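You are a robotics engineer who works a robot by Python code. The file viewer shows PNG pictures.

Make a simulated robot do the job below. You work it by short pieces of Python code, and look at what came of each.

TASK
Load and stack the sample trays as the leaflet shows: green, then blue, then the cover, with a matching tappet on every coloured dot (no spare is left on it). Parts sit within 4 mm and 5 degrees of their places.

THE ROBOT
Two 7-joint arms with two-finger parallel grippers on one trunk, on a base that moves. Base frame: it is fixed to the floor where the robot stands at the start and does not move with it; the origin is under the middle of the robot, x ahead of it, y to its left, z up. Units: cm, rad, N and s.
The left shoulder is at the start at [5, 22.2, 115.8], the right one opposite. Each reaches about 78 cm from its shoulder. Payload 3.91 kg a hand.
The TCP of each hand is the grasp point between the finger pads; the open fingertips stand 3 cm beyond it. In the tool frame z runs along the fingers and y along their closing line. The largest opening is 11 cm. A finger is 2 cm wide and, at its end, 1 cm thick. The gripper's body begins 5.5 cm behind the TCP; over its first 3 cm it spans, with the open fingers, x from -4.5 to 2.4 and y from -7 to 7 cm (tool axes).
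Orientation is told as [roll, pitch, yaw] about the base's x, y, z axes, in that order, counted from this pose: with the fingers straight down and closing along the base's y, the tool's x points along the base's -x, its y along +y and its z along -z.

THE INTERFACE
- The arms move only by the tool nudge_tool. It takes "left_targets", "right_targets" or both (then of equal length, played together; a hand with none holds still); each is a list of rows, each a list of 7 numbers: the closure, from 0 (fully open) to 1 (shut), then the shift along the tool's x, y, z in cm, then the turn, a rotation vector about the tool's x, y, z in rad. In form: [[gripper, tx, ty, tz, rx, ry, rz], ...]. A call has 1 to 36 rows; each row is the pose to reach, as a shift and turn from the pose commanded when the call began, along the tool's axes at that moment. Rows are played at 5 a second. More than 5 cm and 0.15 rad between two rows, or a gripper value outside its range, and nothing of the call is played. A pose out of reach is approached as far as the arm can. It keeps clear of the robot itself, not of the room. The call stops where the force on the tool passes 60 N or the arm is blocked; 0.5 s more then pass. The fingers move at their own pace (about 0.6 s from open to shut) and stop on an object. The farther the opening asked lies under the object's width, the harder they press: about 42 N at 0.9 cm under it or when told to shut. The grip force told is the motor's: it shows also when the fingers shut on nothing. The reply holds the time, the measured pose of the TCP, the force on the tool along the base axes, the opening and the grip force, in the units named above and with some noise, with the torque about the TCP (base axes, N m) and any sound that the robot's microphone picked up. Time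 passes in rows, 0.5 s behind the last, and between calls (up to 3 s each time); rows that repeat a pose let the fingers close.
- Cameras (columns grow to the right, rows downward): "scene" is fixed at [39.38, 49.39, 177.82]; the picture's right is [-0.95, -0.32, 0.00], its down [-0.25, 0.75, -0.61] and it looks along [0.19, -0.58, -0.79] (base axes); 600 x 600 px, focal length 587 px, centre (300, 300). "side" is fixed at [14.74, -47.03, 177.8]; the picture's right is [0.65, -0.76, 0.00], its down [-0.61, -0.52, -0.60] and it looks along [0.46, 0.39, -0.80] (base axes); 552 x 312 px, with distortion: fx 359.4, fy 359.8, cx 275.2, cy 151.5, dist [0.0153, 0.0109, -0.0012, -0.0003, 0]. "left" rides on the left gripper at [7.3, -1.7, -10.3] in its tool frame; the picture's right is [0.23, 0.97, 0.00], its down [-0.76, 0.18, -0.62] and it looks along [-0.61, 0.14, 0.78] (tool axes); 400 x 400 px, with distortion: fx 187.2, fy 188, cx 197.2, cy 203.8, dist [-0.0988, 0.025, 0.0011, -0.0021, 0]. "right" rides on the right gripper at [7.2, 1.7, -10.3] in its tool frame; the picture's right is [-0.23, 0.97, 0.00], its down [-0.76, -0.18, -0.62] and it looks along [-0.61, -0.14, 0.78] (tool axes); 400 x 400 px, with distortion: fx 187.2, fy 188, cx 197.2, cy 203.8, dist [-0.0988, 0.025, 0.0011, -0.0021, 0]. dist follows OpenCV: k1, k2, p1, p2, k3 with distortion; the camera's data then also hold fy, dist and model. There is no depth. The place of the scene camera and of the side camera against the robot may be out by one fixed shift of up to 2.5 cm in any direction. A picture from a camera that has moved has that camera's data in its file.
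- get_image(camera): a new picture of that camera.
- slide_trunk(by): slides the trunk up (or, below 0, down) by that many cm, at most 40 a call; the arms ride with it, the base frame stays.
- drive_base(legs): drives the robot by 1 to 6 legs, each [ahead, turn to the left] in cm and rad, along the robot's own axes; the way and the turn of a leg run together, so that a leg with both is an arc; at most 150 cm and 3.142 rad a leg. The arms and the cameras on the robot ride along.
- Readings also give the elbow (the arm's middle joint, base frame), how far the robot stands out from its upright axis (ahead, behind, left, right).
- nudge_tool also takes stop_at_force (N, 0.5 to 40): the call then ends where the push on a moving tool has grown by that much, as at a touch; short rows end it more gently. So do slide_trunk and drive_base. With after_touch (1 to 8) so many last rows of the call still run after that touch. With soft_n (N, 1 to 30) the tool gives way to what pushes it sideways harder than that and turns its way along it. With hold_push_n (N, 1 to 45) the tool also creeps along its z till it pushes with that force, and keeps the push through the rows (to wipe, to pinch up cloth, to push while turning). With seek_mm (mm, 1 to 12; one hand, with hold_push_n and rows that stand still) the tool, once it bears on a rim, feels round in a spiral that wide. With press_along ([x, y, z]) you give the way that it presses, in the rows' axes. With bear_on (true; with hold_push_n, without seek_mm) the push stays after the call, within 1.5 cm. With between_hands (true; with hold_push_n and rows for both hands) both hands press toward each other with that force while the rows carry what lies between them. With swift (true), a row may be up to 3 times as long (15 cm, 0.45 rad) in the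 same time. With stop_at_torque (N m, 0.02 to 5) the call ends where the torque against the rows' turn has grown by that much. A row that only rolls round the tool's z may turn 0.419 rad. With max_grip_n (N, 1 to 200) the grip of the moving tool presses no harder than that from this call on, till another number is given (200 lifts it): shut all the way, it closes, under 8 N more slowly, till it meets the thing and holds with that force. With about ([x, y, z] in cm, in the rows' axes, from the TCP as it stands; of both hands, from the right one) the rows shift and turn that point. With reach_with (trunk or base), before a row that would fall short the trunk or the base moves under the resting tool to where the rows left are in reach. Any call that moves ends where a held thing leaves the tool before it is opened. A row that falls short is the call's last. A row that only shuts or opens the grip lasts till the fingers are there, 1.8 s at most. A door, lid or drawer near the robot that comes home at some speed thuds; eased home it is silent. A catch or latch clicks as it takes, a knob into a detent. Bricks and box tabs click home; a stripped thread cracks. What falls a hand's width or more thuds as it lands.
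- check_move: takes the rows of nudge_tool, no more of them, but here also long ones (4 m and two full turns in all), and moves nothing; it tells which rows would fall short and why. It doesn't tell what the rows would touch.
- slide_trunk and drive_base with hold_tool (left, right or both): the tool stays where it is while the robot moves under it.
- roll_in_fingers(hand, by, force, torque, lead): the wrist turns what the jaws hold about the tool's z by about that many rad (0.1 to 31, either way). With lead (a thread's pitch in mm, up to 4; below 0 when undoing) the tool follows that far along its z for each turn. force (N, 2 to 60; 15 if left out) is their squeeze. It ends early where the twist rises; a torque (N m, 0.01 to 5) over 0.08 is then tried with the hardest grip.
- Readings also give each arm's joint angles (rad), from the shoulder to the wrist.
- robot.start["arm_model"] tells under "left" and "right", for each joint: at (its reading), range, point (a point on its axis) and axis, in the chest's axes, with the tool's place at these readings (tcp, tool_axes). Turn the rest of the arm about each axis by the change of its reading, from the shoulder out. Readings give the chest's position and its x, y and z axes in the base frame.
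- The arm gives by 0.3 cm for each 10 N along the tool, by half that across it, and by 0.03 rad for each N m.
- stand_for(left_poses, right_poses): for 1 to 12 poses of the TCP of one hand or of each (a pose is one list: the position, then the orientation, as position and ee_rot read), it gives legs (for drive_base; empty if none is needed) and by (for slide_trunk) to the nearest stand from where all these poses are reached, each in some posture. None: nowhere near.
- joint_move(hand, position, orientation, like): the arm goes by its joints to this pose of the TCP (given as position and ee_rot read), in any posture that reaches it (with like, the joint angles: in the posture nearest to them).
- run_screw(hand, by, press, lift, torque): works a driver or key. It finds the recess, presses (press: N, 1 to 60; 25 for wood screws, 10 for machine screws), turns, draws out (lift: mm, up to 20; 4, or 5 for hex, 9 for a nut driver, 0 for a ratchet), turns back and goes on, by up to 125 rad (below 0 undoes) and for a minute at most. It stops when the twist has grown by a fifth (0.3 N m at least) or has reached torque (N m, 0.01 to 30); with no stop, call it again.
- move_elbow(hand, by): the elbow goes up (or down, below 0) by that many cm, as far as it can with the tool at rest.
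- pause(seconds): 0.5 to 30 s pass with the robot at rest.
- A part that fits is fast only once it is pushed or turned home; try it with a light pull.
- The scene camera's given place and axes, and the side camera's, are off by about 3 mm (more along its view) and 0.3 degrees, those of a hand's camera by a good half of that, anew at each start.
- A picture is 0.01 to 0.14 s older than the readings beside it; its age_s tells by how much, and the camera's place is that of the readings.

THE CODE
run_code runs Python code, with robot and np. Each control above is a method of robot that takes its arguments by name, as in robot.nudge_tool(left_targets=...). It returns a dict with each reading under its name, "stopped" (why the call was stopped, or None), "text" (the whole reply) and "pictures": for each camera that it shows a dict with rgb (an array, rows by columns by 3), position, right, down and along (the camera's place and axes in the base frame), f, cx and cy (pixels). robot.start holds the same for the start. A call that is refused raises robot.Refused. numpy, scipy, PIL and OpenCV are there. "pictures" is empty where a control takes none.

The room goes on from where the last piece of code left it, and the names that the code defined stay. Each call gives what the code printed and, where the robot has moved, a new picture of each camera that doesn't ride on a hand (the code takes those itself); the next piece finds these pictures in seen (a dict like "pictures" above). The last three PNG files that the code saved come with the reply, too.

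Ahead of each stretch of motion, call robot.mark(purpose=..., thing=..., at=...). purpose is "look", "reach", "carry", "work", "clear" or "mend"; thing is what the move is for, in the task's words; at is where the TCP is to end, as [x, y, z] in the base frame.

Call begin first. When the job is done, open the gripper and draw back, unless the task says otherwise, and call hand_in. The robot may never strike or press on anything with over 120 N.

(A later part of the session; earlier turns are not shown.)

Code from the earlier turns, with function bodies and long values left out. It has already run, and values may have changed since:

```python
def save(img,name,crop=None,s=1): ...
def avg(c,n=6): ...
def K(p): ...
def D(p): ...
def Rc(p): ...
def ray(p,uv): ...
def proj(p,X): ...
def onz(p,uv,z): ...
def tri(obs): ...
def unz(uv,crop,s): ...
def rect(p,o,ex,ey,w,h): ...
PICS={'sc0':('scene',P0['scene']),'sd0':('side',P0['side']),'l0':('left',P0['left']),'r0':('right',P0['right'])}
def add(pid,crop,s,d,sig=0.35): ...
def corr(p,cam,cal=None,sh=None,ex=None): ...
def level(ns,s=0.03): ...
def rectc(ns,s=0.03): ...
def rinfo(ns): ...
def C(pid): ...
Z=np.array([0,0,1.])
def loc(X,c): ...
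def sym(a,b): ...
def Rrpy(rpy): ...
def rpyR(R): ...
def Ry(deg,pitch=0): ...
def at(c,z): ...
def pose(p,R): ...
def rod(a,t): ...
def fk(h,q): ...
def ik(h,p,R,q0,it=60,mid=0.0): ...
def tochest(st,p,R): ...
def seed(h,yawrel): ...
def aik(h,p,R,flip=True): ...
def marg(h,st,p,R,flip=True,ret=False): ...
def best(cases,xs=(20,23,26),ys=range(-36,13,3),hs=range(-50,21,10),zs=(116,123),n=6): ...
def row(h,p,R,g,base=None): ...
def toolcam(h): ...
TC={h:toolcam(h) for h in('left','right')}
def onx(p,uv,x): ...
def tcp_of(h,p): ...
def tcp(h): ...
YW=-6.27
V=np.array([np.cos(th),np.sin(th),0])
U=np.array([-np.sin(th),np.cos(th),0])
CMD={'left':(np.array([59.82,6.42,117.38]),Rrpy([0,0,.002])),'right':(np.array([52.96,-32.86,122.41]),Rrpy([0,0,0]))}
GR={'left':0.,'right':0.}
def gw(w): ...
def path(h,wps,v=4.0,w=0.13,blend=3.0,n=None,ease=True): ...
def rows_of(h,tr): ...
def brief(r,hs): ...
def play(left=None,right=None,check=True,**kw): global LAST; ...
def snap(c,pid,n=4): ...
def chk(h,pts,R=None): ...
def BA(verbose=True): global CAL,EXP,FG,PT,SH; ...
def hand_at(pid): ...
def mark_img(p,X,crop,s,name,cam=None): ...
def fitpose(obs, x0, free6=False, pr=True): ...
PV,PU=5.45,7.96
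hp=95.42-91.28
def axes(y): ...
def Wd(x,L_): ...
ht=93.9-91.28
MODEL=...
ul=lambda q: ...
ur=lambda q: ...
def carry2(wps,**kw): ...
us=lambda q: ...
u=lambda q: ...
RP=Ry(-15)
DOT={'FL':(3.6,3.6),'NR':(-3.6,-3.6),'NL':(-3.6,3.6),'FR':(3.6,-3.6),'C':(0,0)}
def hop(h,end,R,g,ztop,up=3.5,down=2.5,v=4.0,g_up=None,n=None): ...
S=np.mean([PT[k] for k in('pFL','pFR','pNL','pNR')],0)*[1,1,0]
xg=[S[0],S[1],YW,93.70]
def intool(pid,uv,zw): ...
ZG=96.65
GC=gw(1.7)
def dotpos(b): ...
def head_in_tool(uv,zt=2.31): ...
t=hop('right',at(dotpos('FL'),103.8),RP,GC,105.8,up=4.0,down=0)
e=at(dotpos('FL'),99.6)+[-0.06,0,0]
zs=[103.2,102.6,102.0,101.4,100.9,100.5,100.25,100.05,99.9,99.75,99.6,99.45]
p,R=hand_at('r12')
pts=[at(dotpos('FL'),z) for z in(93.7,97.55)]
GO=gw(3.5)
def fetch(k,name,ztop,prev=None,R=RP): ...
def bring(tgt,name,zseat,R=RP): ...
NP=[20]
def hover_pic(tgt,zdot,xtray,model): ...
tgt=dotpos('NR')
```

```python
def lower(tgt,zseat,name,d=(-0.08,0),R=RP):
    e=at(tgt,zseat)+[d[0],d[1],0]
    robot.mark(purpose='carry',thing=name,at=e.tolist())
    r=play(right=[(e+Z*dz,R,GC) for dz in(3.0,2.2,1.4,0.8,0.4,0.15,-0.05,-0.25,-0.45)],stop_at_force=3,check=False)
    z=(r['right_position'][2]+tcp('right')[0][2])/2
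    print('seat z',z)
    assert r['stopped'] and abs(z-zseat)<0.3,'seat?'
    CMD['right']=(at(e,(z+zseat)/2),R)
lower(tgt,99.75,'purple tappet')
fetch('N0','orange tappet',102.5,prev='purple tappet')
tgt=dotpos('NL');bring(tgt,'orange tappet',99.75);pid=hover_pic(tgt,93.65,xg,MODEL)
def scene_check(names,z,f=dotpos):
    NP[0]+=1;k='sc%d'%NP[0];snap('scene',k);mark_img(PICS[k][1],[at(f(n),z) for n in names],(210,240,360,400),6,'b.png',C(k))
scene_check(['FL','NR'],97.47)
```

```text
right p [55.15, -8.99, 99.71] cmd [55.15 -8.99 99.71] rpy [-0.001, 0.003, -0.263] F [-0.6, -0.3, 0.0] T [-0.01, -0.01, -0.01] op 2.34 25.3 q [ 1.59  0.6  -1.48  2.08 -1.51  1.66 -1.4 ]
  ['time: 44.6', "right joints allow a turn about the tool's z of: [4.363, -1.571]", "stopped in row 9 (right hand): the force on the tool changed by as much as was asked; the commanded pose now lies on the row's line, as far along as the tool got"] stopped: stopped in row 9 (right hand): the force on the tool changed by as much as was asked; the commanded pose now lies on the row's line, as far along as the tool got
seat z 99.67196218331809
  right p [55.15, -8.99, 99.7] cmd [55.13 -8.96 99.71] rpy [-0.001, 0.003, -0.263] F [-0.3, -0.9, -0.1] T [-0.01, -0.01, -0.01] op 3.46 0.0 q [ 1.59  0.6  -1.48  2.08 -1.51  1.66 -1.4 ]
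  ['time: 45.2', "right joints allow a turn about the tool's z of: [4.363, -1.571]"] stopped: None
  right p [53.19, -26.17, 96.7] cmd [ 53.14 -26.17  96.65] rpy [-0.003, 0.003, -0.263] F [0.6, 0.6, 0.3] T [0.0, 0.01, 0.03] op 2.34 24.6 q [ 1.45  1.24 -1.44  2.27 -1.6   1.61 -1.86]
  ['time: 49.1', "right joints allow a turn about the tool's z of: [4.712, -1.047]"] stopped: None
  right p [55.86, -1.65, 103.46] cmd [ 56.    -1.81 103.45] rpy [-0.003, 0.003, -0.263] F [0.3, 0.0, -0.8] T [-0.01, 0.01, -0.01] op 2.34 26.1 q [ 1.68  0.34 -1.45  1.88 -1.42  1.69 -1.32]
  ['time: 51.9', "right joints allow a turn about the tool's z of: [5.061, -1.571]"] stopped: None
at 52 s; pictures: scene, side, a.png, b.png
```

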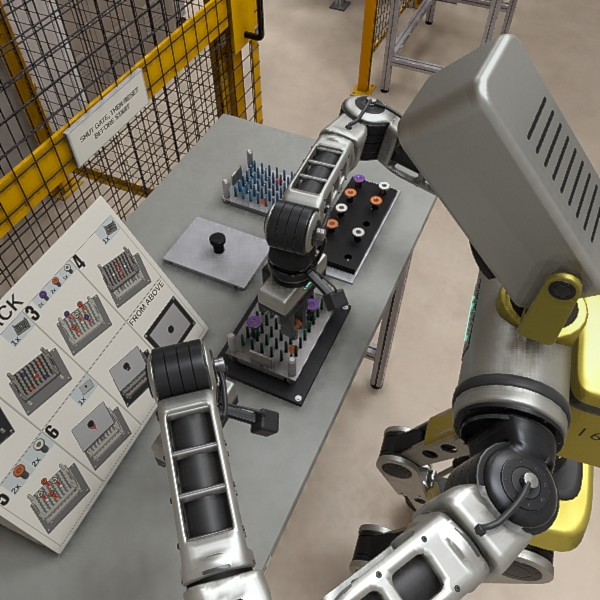

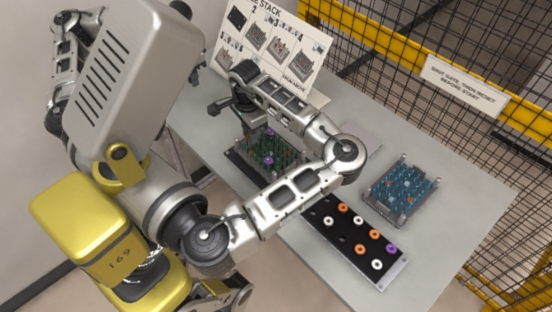

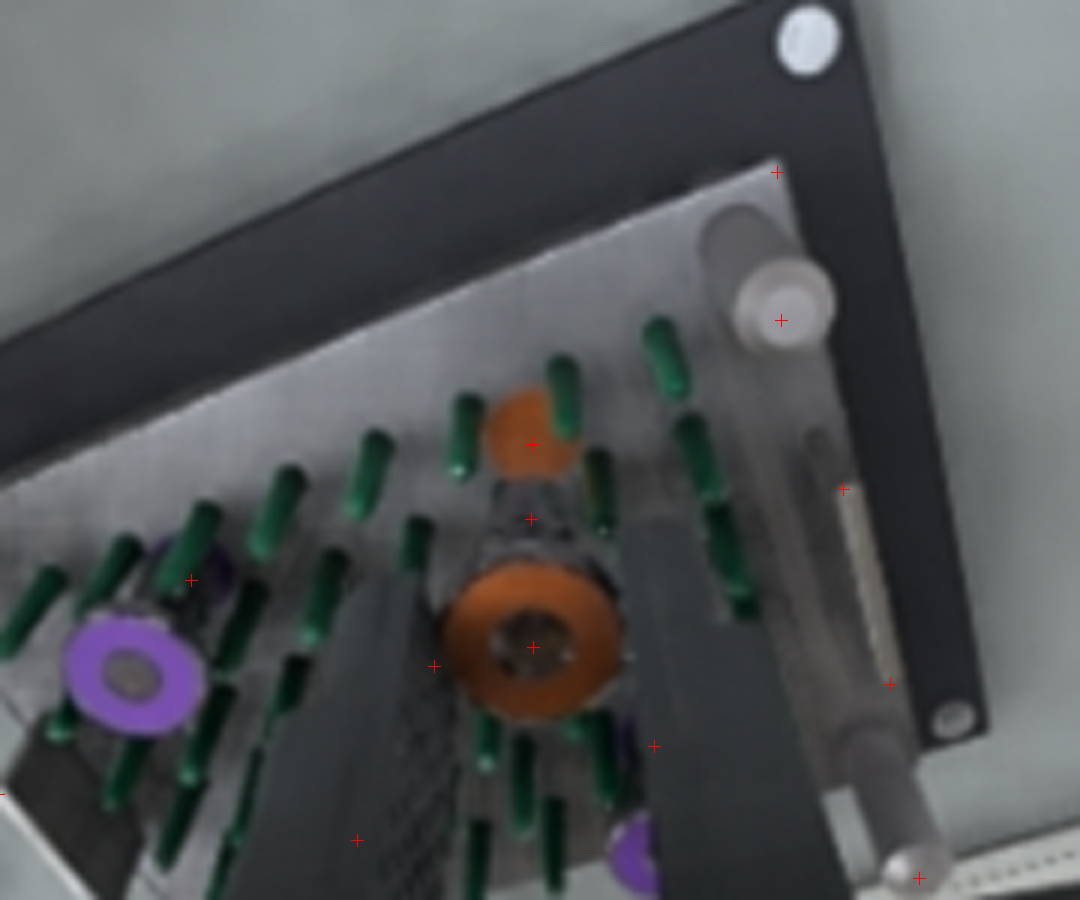

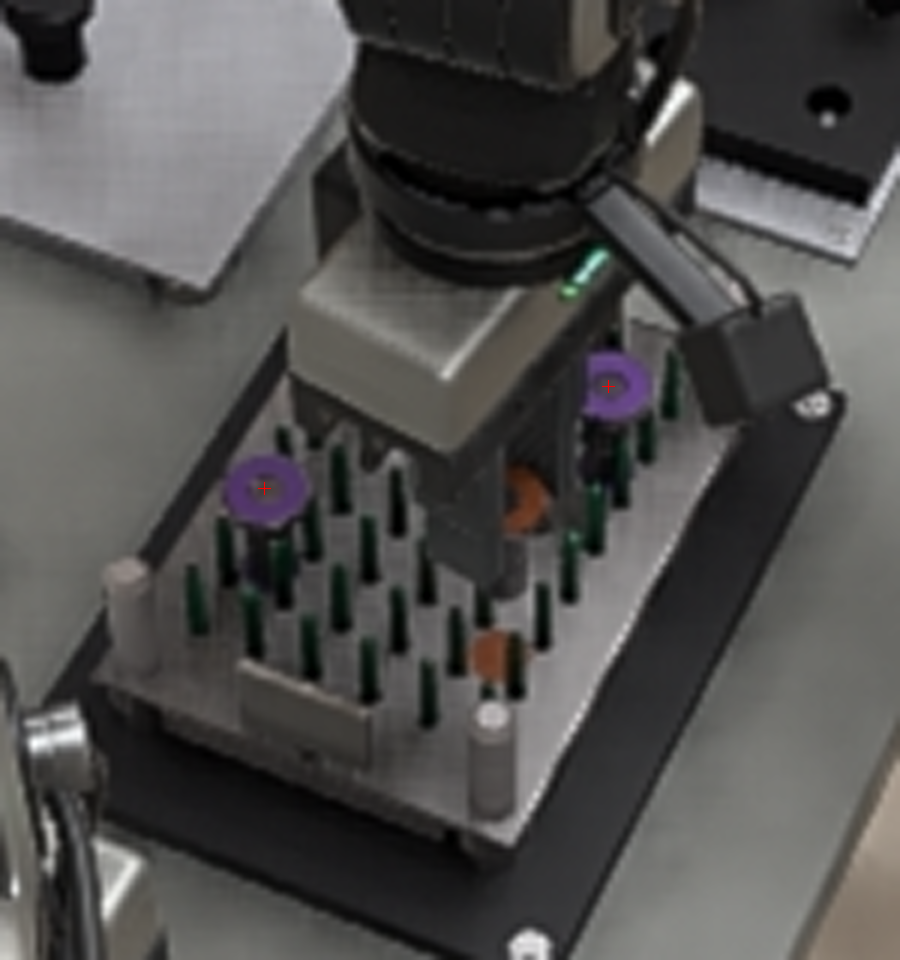

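```python
lower(tgt,99.72,'orange tappet',d=(-0.04,0))
fetch('F1','orange tappet',102.5,prev='orange tappet')
tgt=dotpos('FR');bring(tgt+[-0.05,0,0],'orange tappet',99.72);pid=hover_pic(tgt,93.65,xg,MODEL)
scene_check(['FL','NR','NL'],97.47)
```

```text
right p [55.86, -1.84, 99.8] cmd [55.86 -1.84 99.8 ] rpy [-0.003, 0.003, -0.263] F [0.1, 0.4, -0.1] T [-0.03, -0.03, -0.04] op 2.34 25.4 q [ 1.62  0.35 -1.5   1.9  -1.5   1.64 -1.32]
  ['time: 54.4', "right joints allow a turn about the tool's z of: [4.363, -1.571]", "stopped in row 8 (right hand): the force on the tool changed by as much as was asked; the commanded pose now lies on the row's line, as far along as the tool got"] stopped: stopped in row 8 (right hand): the force on the tool changed by as much as was asked; the commanded pose now lies on the row's line, as far along as the tool got
seat z 99.7892382807675
  right p [55.86, -1.84, 99.8] cmd [55.96 -1.81 99.75] rpy [-0.003, 0.003, -0.263] F [-0.3, 0.8, 0.1] T [0.04, 0.02, 0.03] op 3.49 0.1 q [ 1.62  0.35 -1.5   1.9  -1.5   1.64 -1.32]
  ['time: 54.9', "right joints allow a turn about the tool's z of: [4.363, -1.571]"] stopped: None
  right p [58.02, -31.76, 96.72] cmd [ 58.15 -31.77  96.65] rpy [-0.003, 0.003, -0.263] F [-0.1, -0.1, -0.1] T [0.0, -0.02, -0.03] op 2.35 25.7 q [ 1.49  1.27 -1.47  2.02 -1.58  1.61 -2.12]
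  ['time: 59.3', "right joints allow a turn about the tool's z of: [5.061, -0.873]"] stopped: None
  right p [62.37, -9.65, 103.38] cmd [ 62.32  -9.75 103.42] rpy [-0.003, 0.003, -0.263] F [0.1, 0.0, -0.3] T [-0.01, 0.01, 0.0] op 2.35 25.0 q [ 1.67  0.55 -1.45  1.77 -1.45  1.73 -1.64]
  ['time: 61.9', "right joints allow a turn about the tool's z of: [4.712, -1.222]"] stopped: None
at 62 s; pictures: scene, side, a.png, b.png
```

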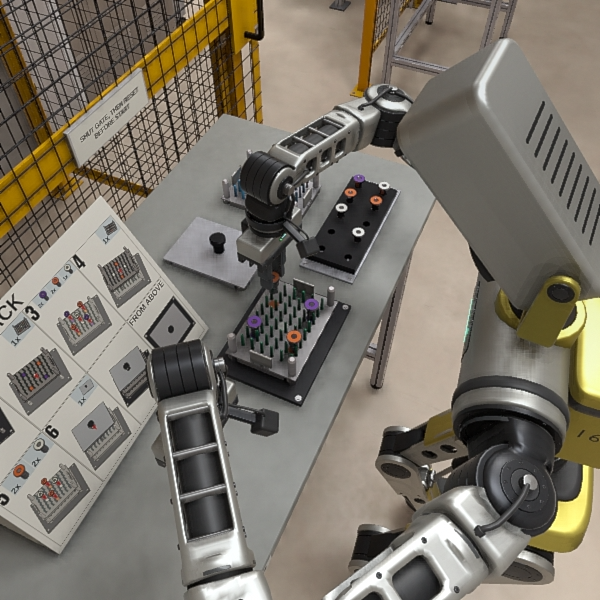

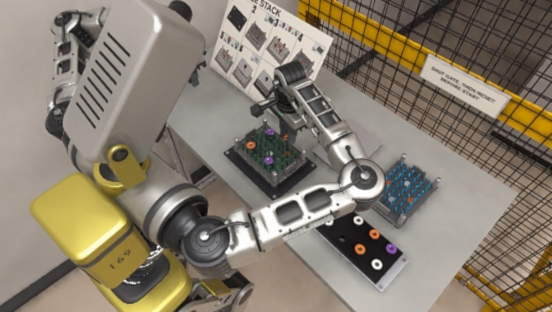

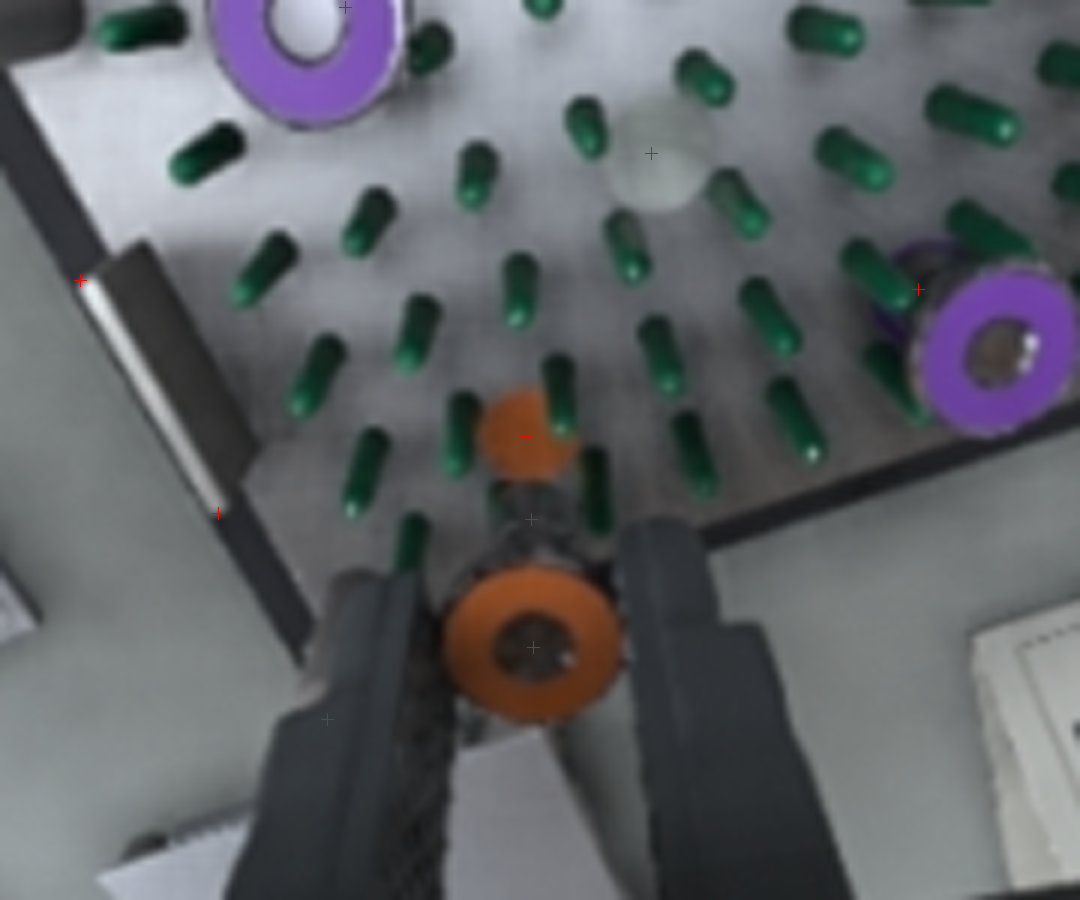

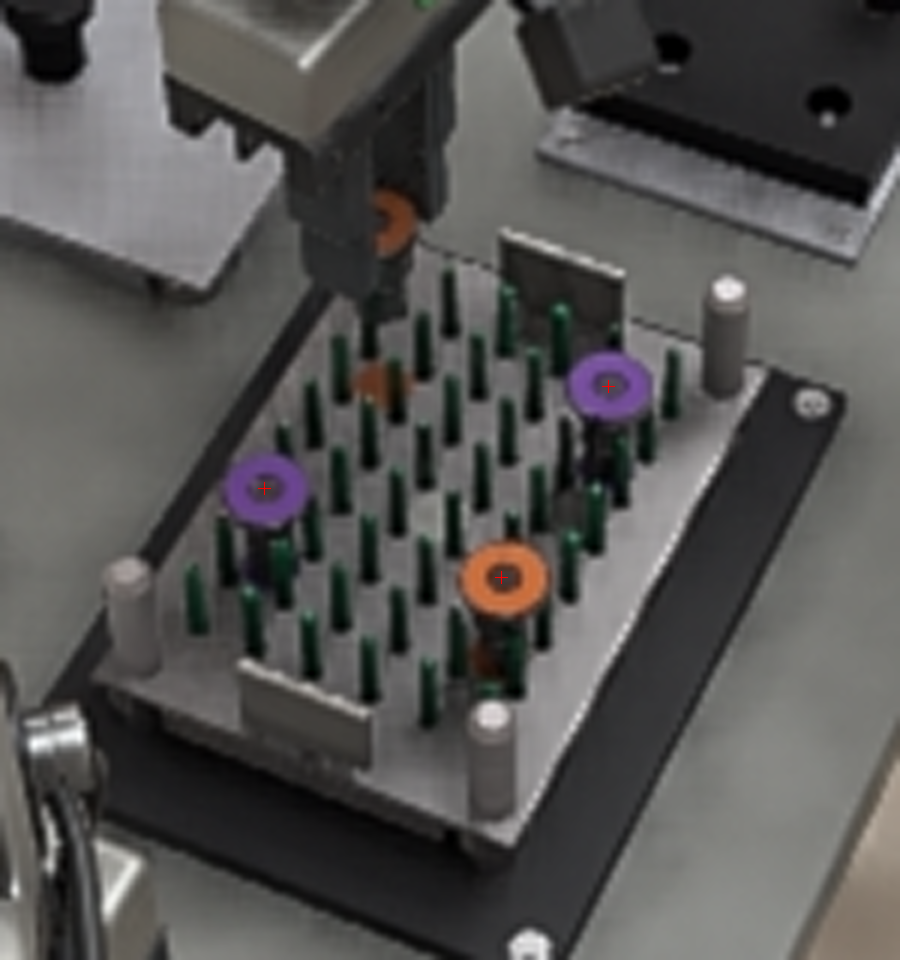

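```python
lower(tgt,99.72,'orange tappet',d=(-0.08,0))
fetch('N1','white tappet',102.5,prev='orange tappet')
tgt=dotpos('C');bring(tgt+[-0.05,0,0],'white tappet',99.72);pid=hover_pic(tgt,93.65,xg,MODEL)
scene_check(['FL','NR','NL','FR'],97.47)
```

```text
right p [62.27, -9.75, 99.87] cmd [62.27 -9.75 99.87] rpy [-0.003, 0.003, -0.263] F [-0.5, -0.3, 0.7] T [-0.02, -0.02, 0.0] op 2.35 25.2 q [ 1.6   0.56 -1.48  1.8  -1.52  1.67 -1.63]
  ['time: 64.6', "right joints allow a turn about the tool's z of: [4.538, -1.222]", "stopped in row 9 (right hand): the force on the tool changed by as much as was asked; the commanded pose now lies on the row's line, as far along as the tool got"] stopped: stopped in row 9 (right hand): the force on the tool changed by as much as was asked; the commanded pose now lies on the row's line, as far along as the tool got
seat z 99.80476490137158
  right p [62.27, -9.75, 99.87] cmd [62.29 -9.75 99.76] rpy [-0.003, 0.003, -0.263] F [-0.5, -0.4, 0.3] T [0.01, 0.02, 0.01] op 3.43 0.0 q [ 1.6   0.56 -1.48  1.8  -1.52  1.67 -1.63]
  ['time: 65.1', "right joints allow a turn about the tool's z of: [4.538, -1.222]"] stopped: None
  right p [52.67, -31.21, 96.74] cmd [ 52.6  -31.16  96.65] rpy [-0.001, 0.001, -0.261] F [-0.3, -0.1, -0.5] T [0.02, 0.0, 0.0] op 2.36 24.8 q [ 1.46  1.4  -1.42  2.24 -1.56  1.61 -2.04]
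  ['time: 69.1', "right joints allow a turn about the tool's z of: [4.887, -0.873]"] stopped: None
  right p [58.9, -5.76, 103.49] cmd [ 59.13  -5.78 103.42] rpy [-0.003, 0.003, -0.261] F [1.3, -0.2, 0.1] T [-0.01, 0.02, 0.01] op 2.36 24.9 q [ 1.69  0.45 -1.44  1.84 -1.42  1.71 -1.48]
  ['time: 71.9', "right joints allow a turn about the tool's z of: [4.538, -1.396]"] stopped: None
at 72 s; pictures: scene, side, a.png, b.png
```

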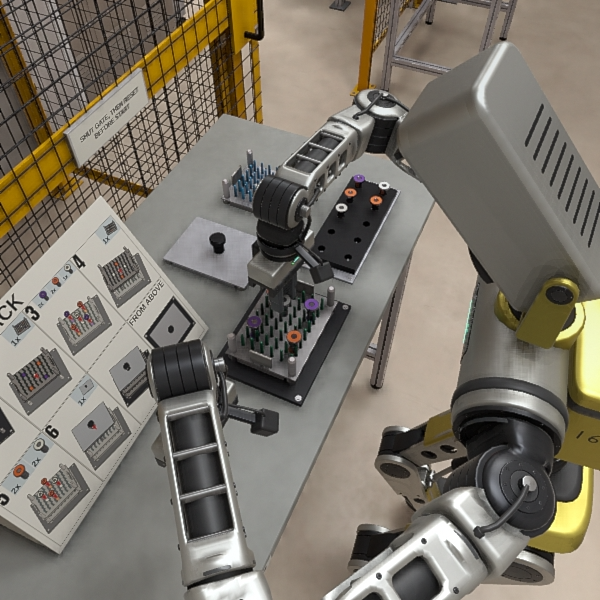

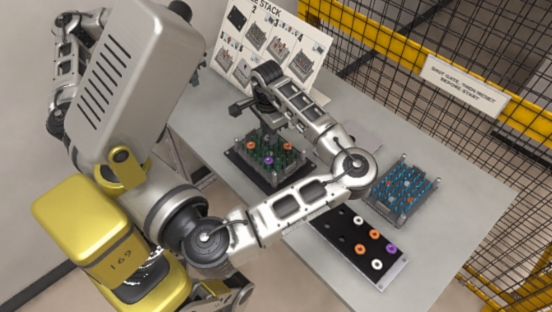

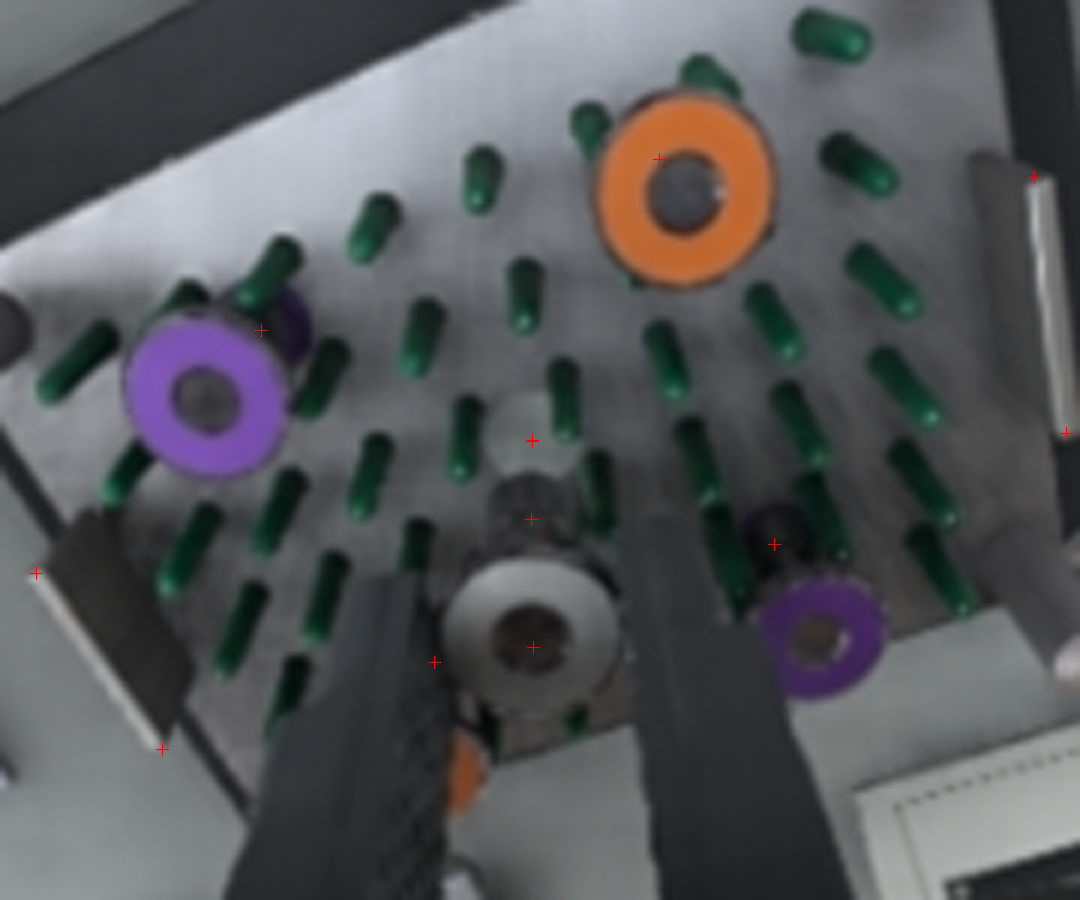

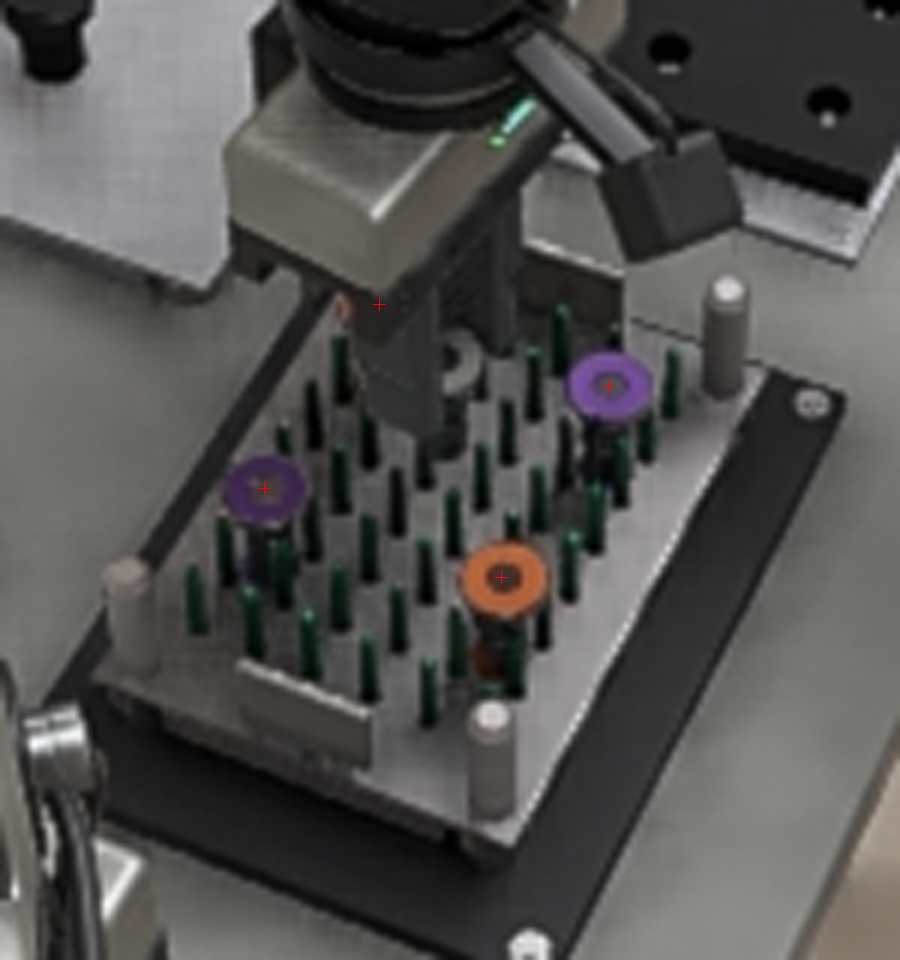

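```python
lower(tgt,99.72,'white tappet',d=(0.07,-0.02))
B=np.mean([PT['b%d'%i] for i in(1,2,3,4)],0)*[1,1,0];YB=-6.38;VB,UB=axes(YB);RB=Ry(YB-90)
tabB=B-8.4*VB
print(chk('right',[list(at(tabB,102))+[YB-90],list(at(tabB,94.9))+[YB-90],list(at(tabB,105))+[YB-90],list(at(S-8.4*U,105))+[YW],list(at(S-8.4*U,102))+[YW]]))
p0,R0_=CMD['right']
robot.mark(purpose='clear',thing='white tappet',at=(p0+Z*2.5).tolist())
play(right=[(p0,R0_,GO)],check=False)
robot.mark(purpose='reach',thing='blue tray',at=at(tabB,94.9).tolist())
t=hop('right',at(tabB,98.2),RB,gw(1.0),102.8,up=2.4,down=1.6)
print(len(t))
play(right=t)
scene_check(['FL','NR','NL','FR','C'],97.47)
snap('right','rB0')
MODELB=[(a*PV,b*PU,hp) for a in(1,-1) for b in(1,-1)]+[(a*2,b*8.4,ht) for a in(1,-1) for b in(1,-1)]+[(3.6,0,0),(-3.6,0,0),(0,3.6,0),(0,-3.6,0),(-6.4,8.95,0),(-6.4,-8.95,0)]
xb=[B[0],B[1],YB-90,91.26]
mark_img(PICS['rB0'][1],Wd(xb,MODELB),(135,70,345,230),5.5,'a.png',C('rB0'))
```

```text
right p [59.24, -5.8, 99.91] cmd [59.24 -5.8  99.91] rpy [-0.001, 0.001, -0.261] F [-0.2, -0.1, 0.6] T [-0.01, 0.03, 0.0] op 2.36 24.8 q [ 1.62  0.46 -1.49  1.86 -1.5   1.66 -1.48]
  ['time: 74.4', "right joints allow a turn about the tool's z of: [4.538, -1.396]", "stopped in row 8 (right hand): the force on the tool changed by as much as was asked; the commanded pose now lies on the row's line, as far along as the tool got"] stopped: stopped in row 8 (right hand): the force on the tool changed by as much as was asked; the commanded pose now lies on the row's line, as far along as the tool got
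seat z 99.90147718153153
every row is in reach
  right p [59.23, -5.8, 99.9] cmd [59.25 -5.8  99.81] rpy [-0.001, 0.001, -0.261] F [-0.4, 0.1, -0.1] T [0.04, 0.01, 0.04] op 3.48 0.0 q [ 1.62  0.46 -1.49  1.86 -1.5   1.66 -1.48]
  ['time: 75.0', "right joints allow a turn about the tool's z of: [4.538, -1.396]"] stopped: None
19
  right p [65.62, -39.42, 98.28] cmd [ 65.59 -39.42  98.2 ] rpy [-0.003, 0.001, -1.678] F [-0.1, -0.6, 1.1] T [0.03, -0.01, 0.0] op 1.05 0.0 q [ 1.56  1.17 -1.47  1.57 -1.58  1.66 -1.06]
  ['time: 78.9', "right joints allow a turn about the tool's z of: [4.014, -1.92]"] stopped: None
at 79 s; pictures: scene, side, b.png, a.png
```

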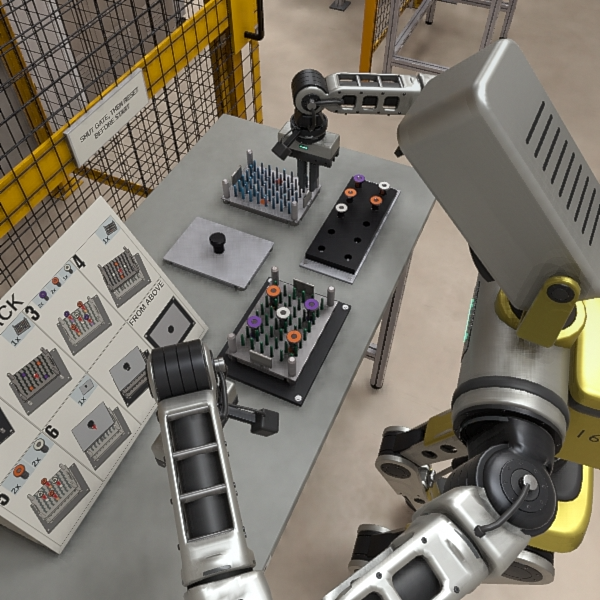

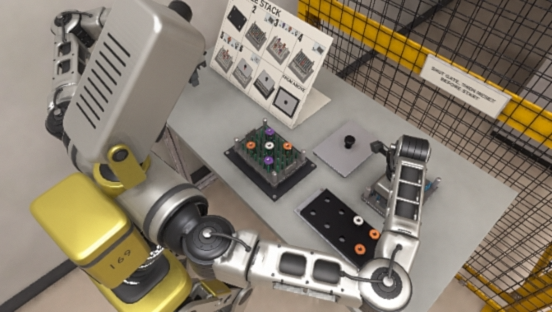

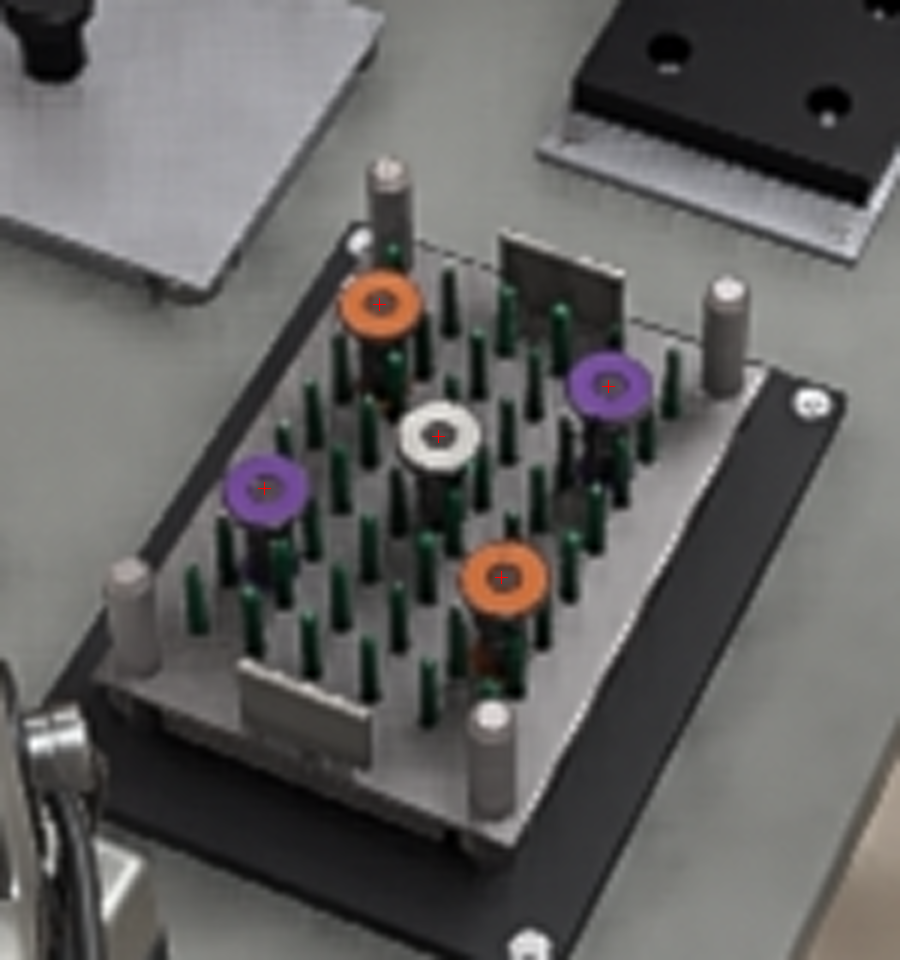

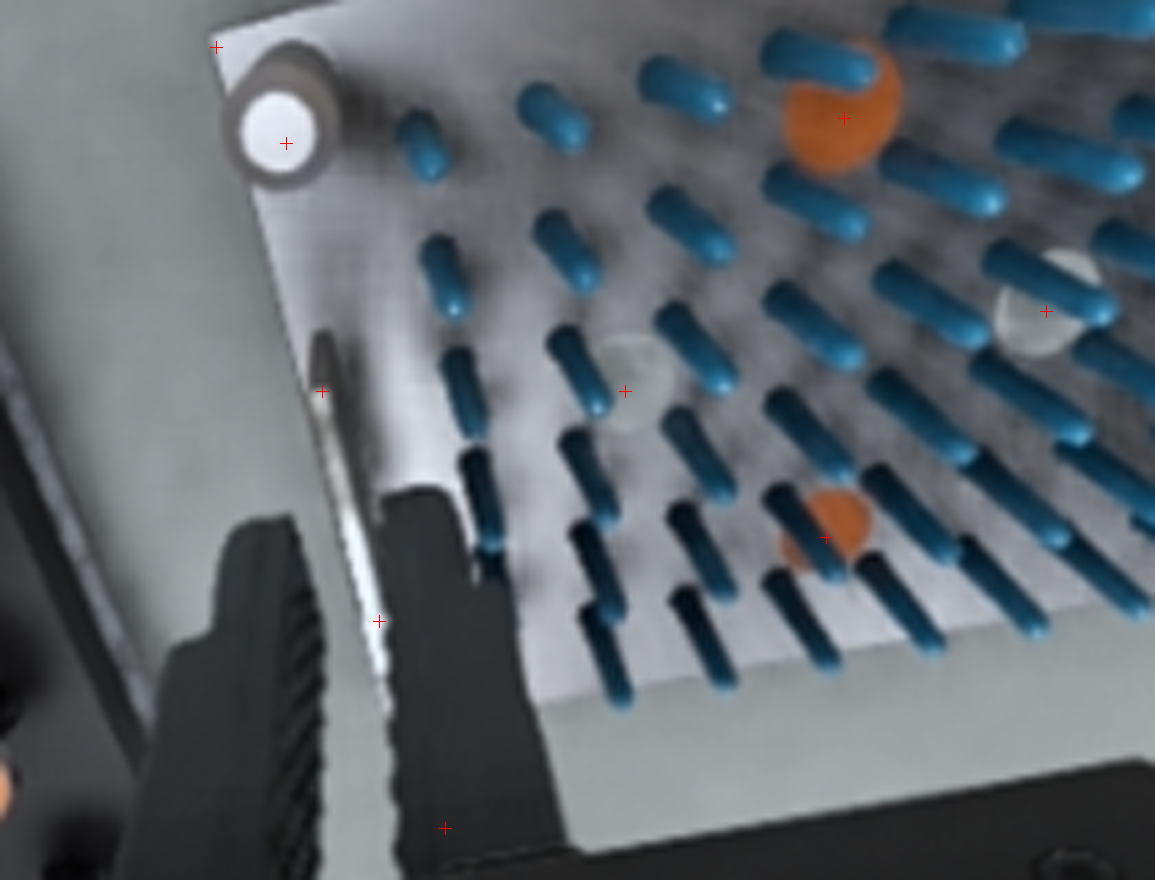

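```python
rb=C('rB0')
ob=[(rb,(-PV,-PU,hp),ur((278,132))),(rb,(-3.6,0,0),ur((843,106))),(rb,(0,-3.6,0),ur((626,381))),(rb,(3.6,0,0),ur((826,530))),(rb,(0,3.6,0),ur((1049,303))),(rb,(-6.4,-8.95,0),ur((210,36)))]
xb2=fitpose(ob,xb);p,R=hand_at('rB0');tb=Wd(xb2,(0,-8.4,ht));print(p,tb,R.T@(tb-p))
e=at(CMD['right'][0]+(tb-p),94.9)*0.6+at(tb,94.9)*0.4;print(e)
RB=Ry(0.5*(xb2[2]+YB-90))
robot.mark(purpose='reach',thing='blue tray',at=e.tolist())
r=play(right=path('right',[(e,RB,gw(1.0))],n=5,ease=False),stop_at_force=6)
if not r['stopped']:
    r=play(right=[(e,RB,1.0)]*2,check=False)
    snap('right','rB1');snap('scene','scB1')
    mark_img(PICS['rB1'][1],Wd(xb2,MODELB),(135,50,400,230),4.5,'a.png',C('rB1'))
```

```text
pose [ 73.93 -40.17 -96.19  91.33] res [[0.1, -0.3], [0.1, 0.1], [-0.3, 0.4], [0.2, 0.0], [-0.1, -0.2], [-0.1, 0.2]]
[ 65.57 -39.45  98.32] [ 65.58 -39.27  93.95] [0.17 0.   4.37]
[ 65.59 -39.25  94.9 ]
  right p [65.56, -39.34, 94.93] cmd [ 65.59 -39.25  94.9 ] rpy [-0.003, 0.001, -1.678] F [0.4, -0.3, -0.3] T [0.01, 0.0, -0.01] op 1.05 0.1 q [ 1.49  1.17 -1.49  1.58 -1.6   1.57 -1.06]
  ['time: 80.6', "right joints allow a turn about the tool's z of: [4.014, -1.92]"] stopped: None
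  right p [65.57, -39.34, 94.94] cmd [ 65.59 -39.25  94.9 ] rpy [-0.001, 0.0, -1.68] F [0.2, -0.7, 1.2] T [0.06, -0.01, -0.08] op 0.37 42.3 q [ 1.49  1.17 -1.49  1.58 -1.6   1.57 -1.05]
  ['time: 81.4', "right joints allow a turn about the tool's z of: [4.014, -1.92]"] stopped: None
at 81 s; pictures: scene, side, a.png
```

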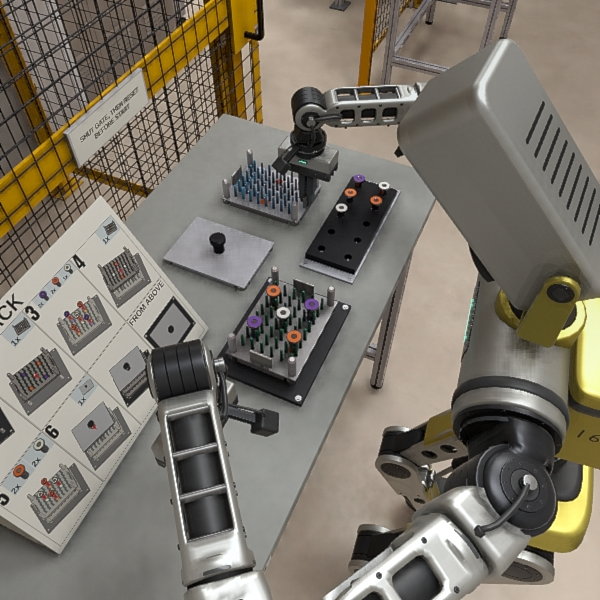

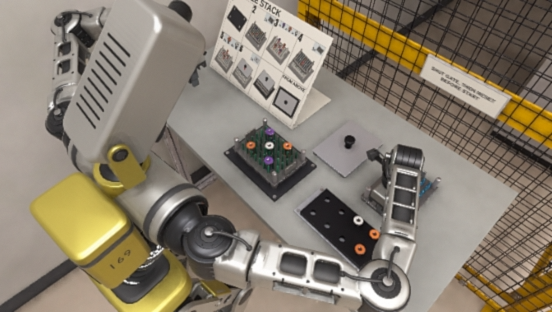

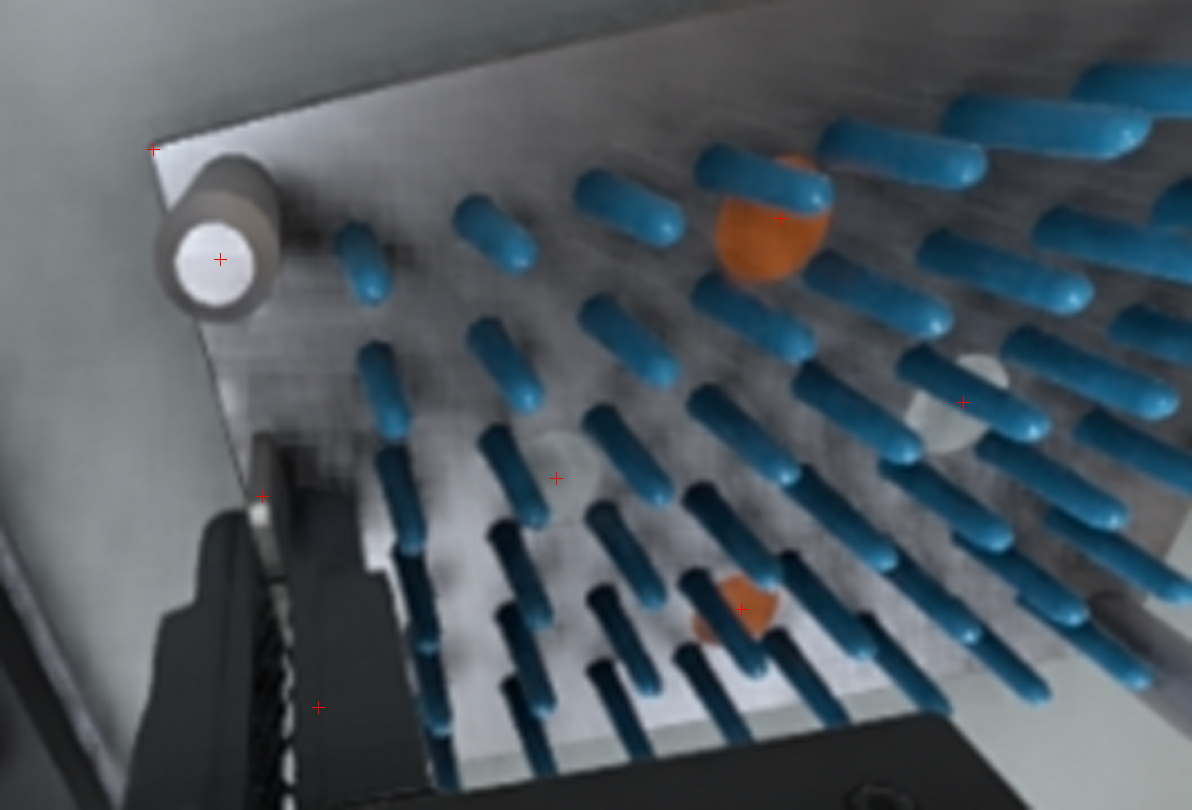

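```python
def tilt(R,a): return rod(np.cross(R[:,1],Z),a)@R
robot.mark(purpose='carry',thing='blue tray',at=at(S-8.4*U,102).tolist())
t=path('right',[(at(e,97.4),tilt(RB,0.015),1.0)],n=6)
r=play(right=t+[t[-1]])
snap('right','rB2');snap('scene','scB2')
mark_img(PICS['rB2'][1],Wd(xb2,MODELB)+Z*2.5,(135,50,400,230),4.5,'a.png',C('rB2'))
mark_img(PICS['scB2'][1],Wd(xb2,MODELB)+Z*2.5,(210,120,340,240),8,'b.png',C('scB2'))
```

```text
right p [65.67, -39.24, 97.41] cmd [ 65.59 -39.25  97.4 ] rpy [0.01, 0.006, -1.678] F [0.1, -0.1, -4.9] T [0.06, 0.41, -0.01] op 0.37 42.2 q [ 1.53  1.18 -1.46  1.59 -1.59  1.63 -1.05]
  ['time: 82.9', "right joints allow a turn about the tool's z of: [4.014, -1.92]"] stopped: None
at 83 s; pictures: scene, side, a.png, b.png
```

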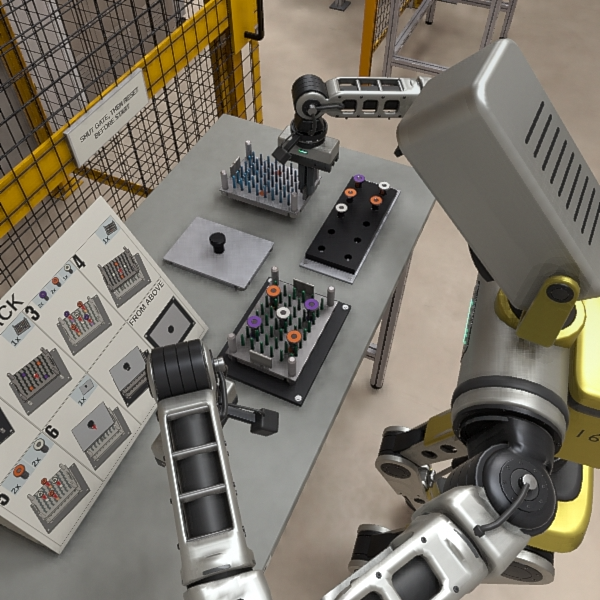

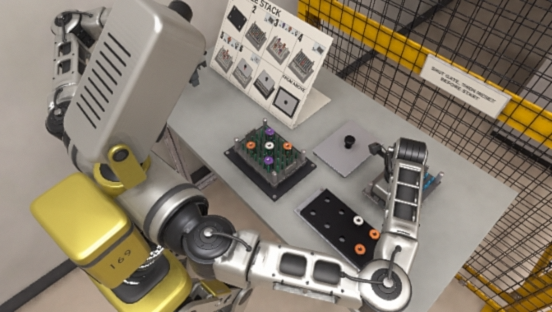

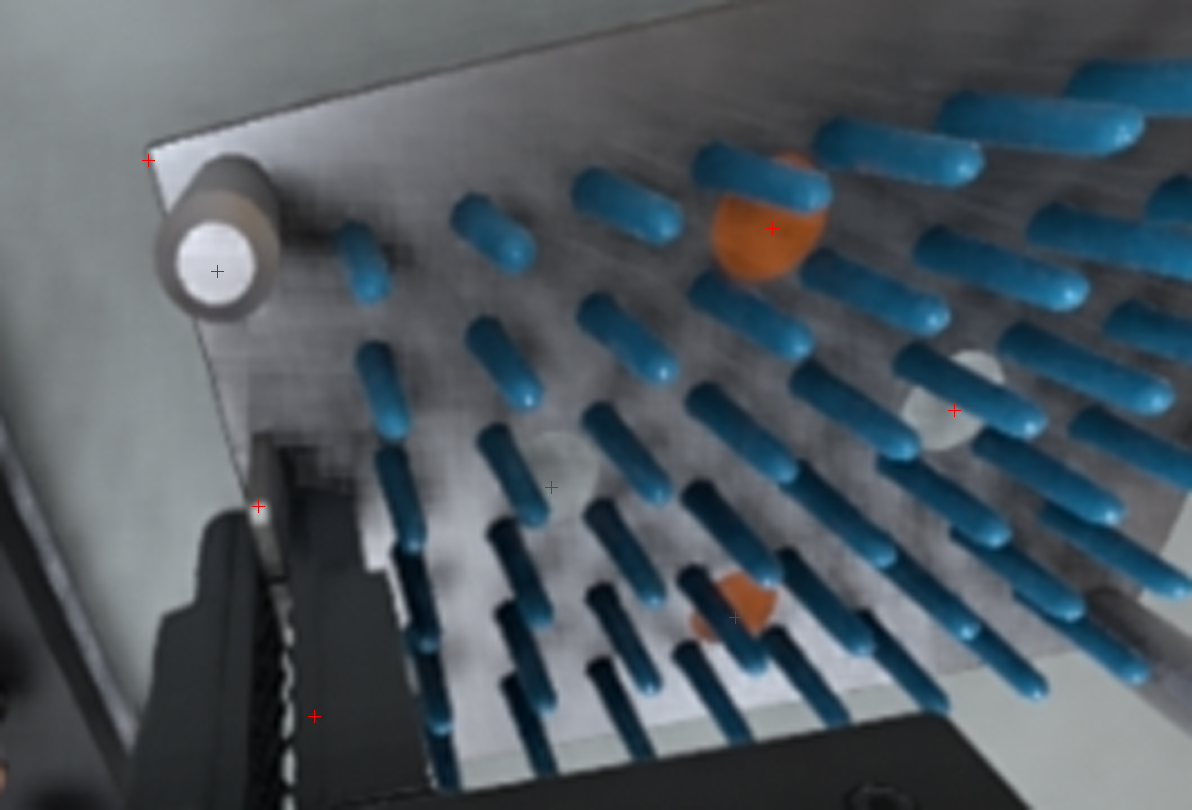

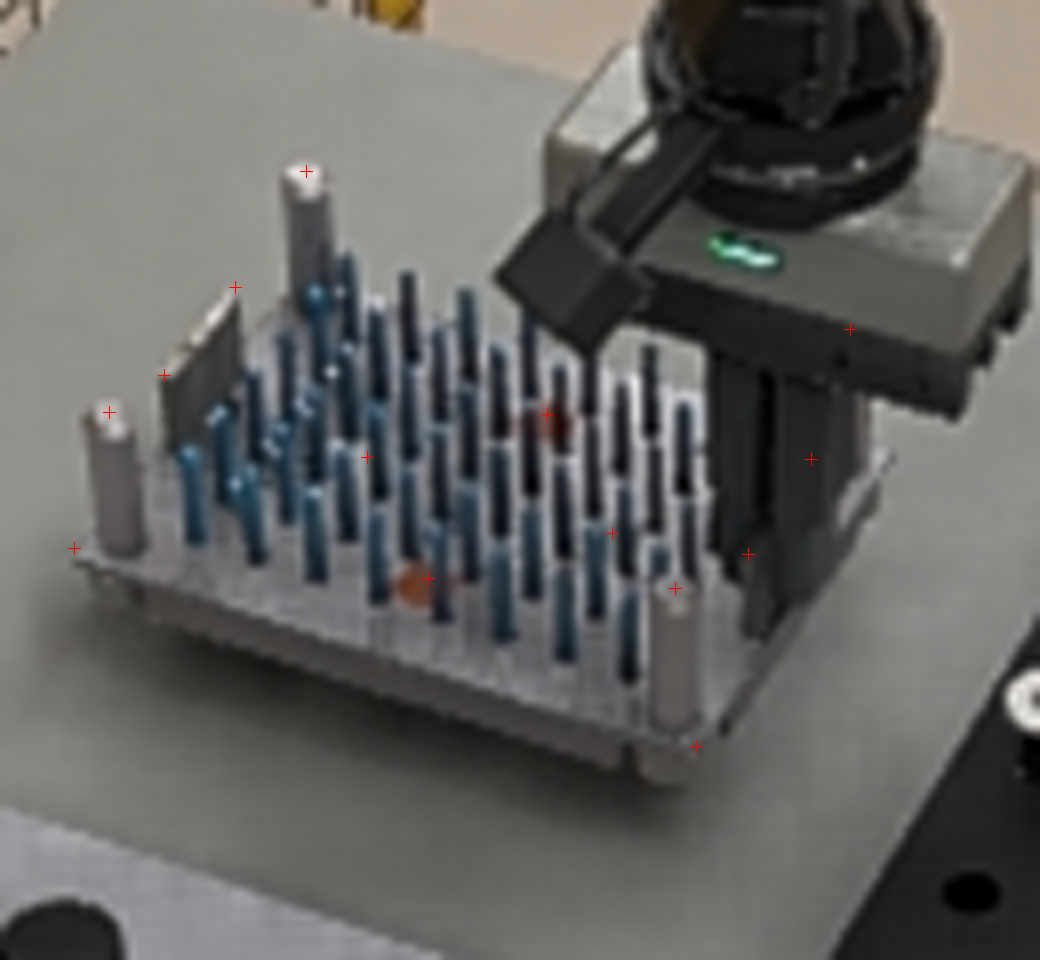

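```python
ub=lambda q:unz(q,(135,50),4.5)
def tray_in(pid,pts,x0):
    c=C(pid);return fitpose([(c,m,ub(q)) for m,q in pts],x0,True,pr=False)
pts1=[((-PV,-PU,hp),(215,263)),((-3.6,0,0),(774,218)),((3.6,0,0),(736,611)),((0,3.6,0),(957,404)),((-6.4,-8.95,0),(151,148))]
pts2=[((-PV,-PU,hp),(215,262)),((-3.6,0,0),(770,216)),((3.6,0,0),(734,608)),((0,3.6,0),(952,400)),((-6.4,-8.95,0),(149,147))]
print(tray_in('rB1',pts1,list(xb2)+[0,0]),tray_in('rB2',pts2,list(xb2)+[0,0]))
TILT=0.02
def tray_path(c0,y0,wps,**kw):
    CMD['mid']=(np.array(c0,float),Ry(y0));GR['mid']=1.0
    t=path('mid',[(p,Ry(y),1.0) for p,y in wps],**kw)
    return [(p-8.4*R[:,1],tilt(R,TILT),1.0) for p,R,g in t]
y0=np.degrees(rpyR(RB)[2]);c0=at(e,97.4)+8.4*RB[:,1]
t=tray_path(c0,y0,[(at(c0,105.3),y0),(at(S,105.3),YW),(at(S,103.6),YW)],v=2.2,w=0.085,blend=3)
print(len(t));print(np.array([q[0] for q in t]))
print(robot.check_move(right_targets=rows_of('right',t))['text'])
```

```text
[ 73.86 -40.19 -96.36  91.28   0.32   0.4 ] [ 73.97 -40.04 -96.18  93.68   0.49   0.77]
25
[[ 65.59 -39.25  98.27]
 [ 65.59 -39.25 100.01]
 [ 65.59 -39.25 102.19]
 [ 65.46 -38.95 104.01]
 [ 65.01 -38.39 105.04]
 [ 64.3  -37.47 105.3 ]
 [ 63.56 -36.34 105.3 ]
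 [ 62.87 -35.19 105.3 ]
 [ 62.25 -34.04 105.3 ]
 [ 61.68 -32.87 105.3 ]
 [ 61.16 -31.68 105.3 ]
 [ 60.7  -30.46 105.3 ]
 [ 60.29 -29.22 105.3 ]
 [ 59.93 -27.94 105.3 ]
 [ 59.62 -26.62 105.3 ]
 [ 59.34 -25.26 105.3 ]
 [ 59.11 -23.86 105.3 ]
 [ 58.91 -22.41 105.3 ]
 [ 58.74 -20.9  105.3 ]
 [ 58.6  -19.35 105.3 ]
 [ 58.47 -17.73 105.3 ]
 [ 58.37 -16.07 105.3 ]
 [ 58.31 -14.43 105.2 ]
 [ 58.27 -14.13 104.14]
 [ 58.27 -14.13 103.6 ]]
every row is in reach
at 83 s; pictures: scene, side
```

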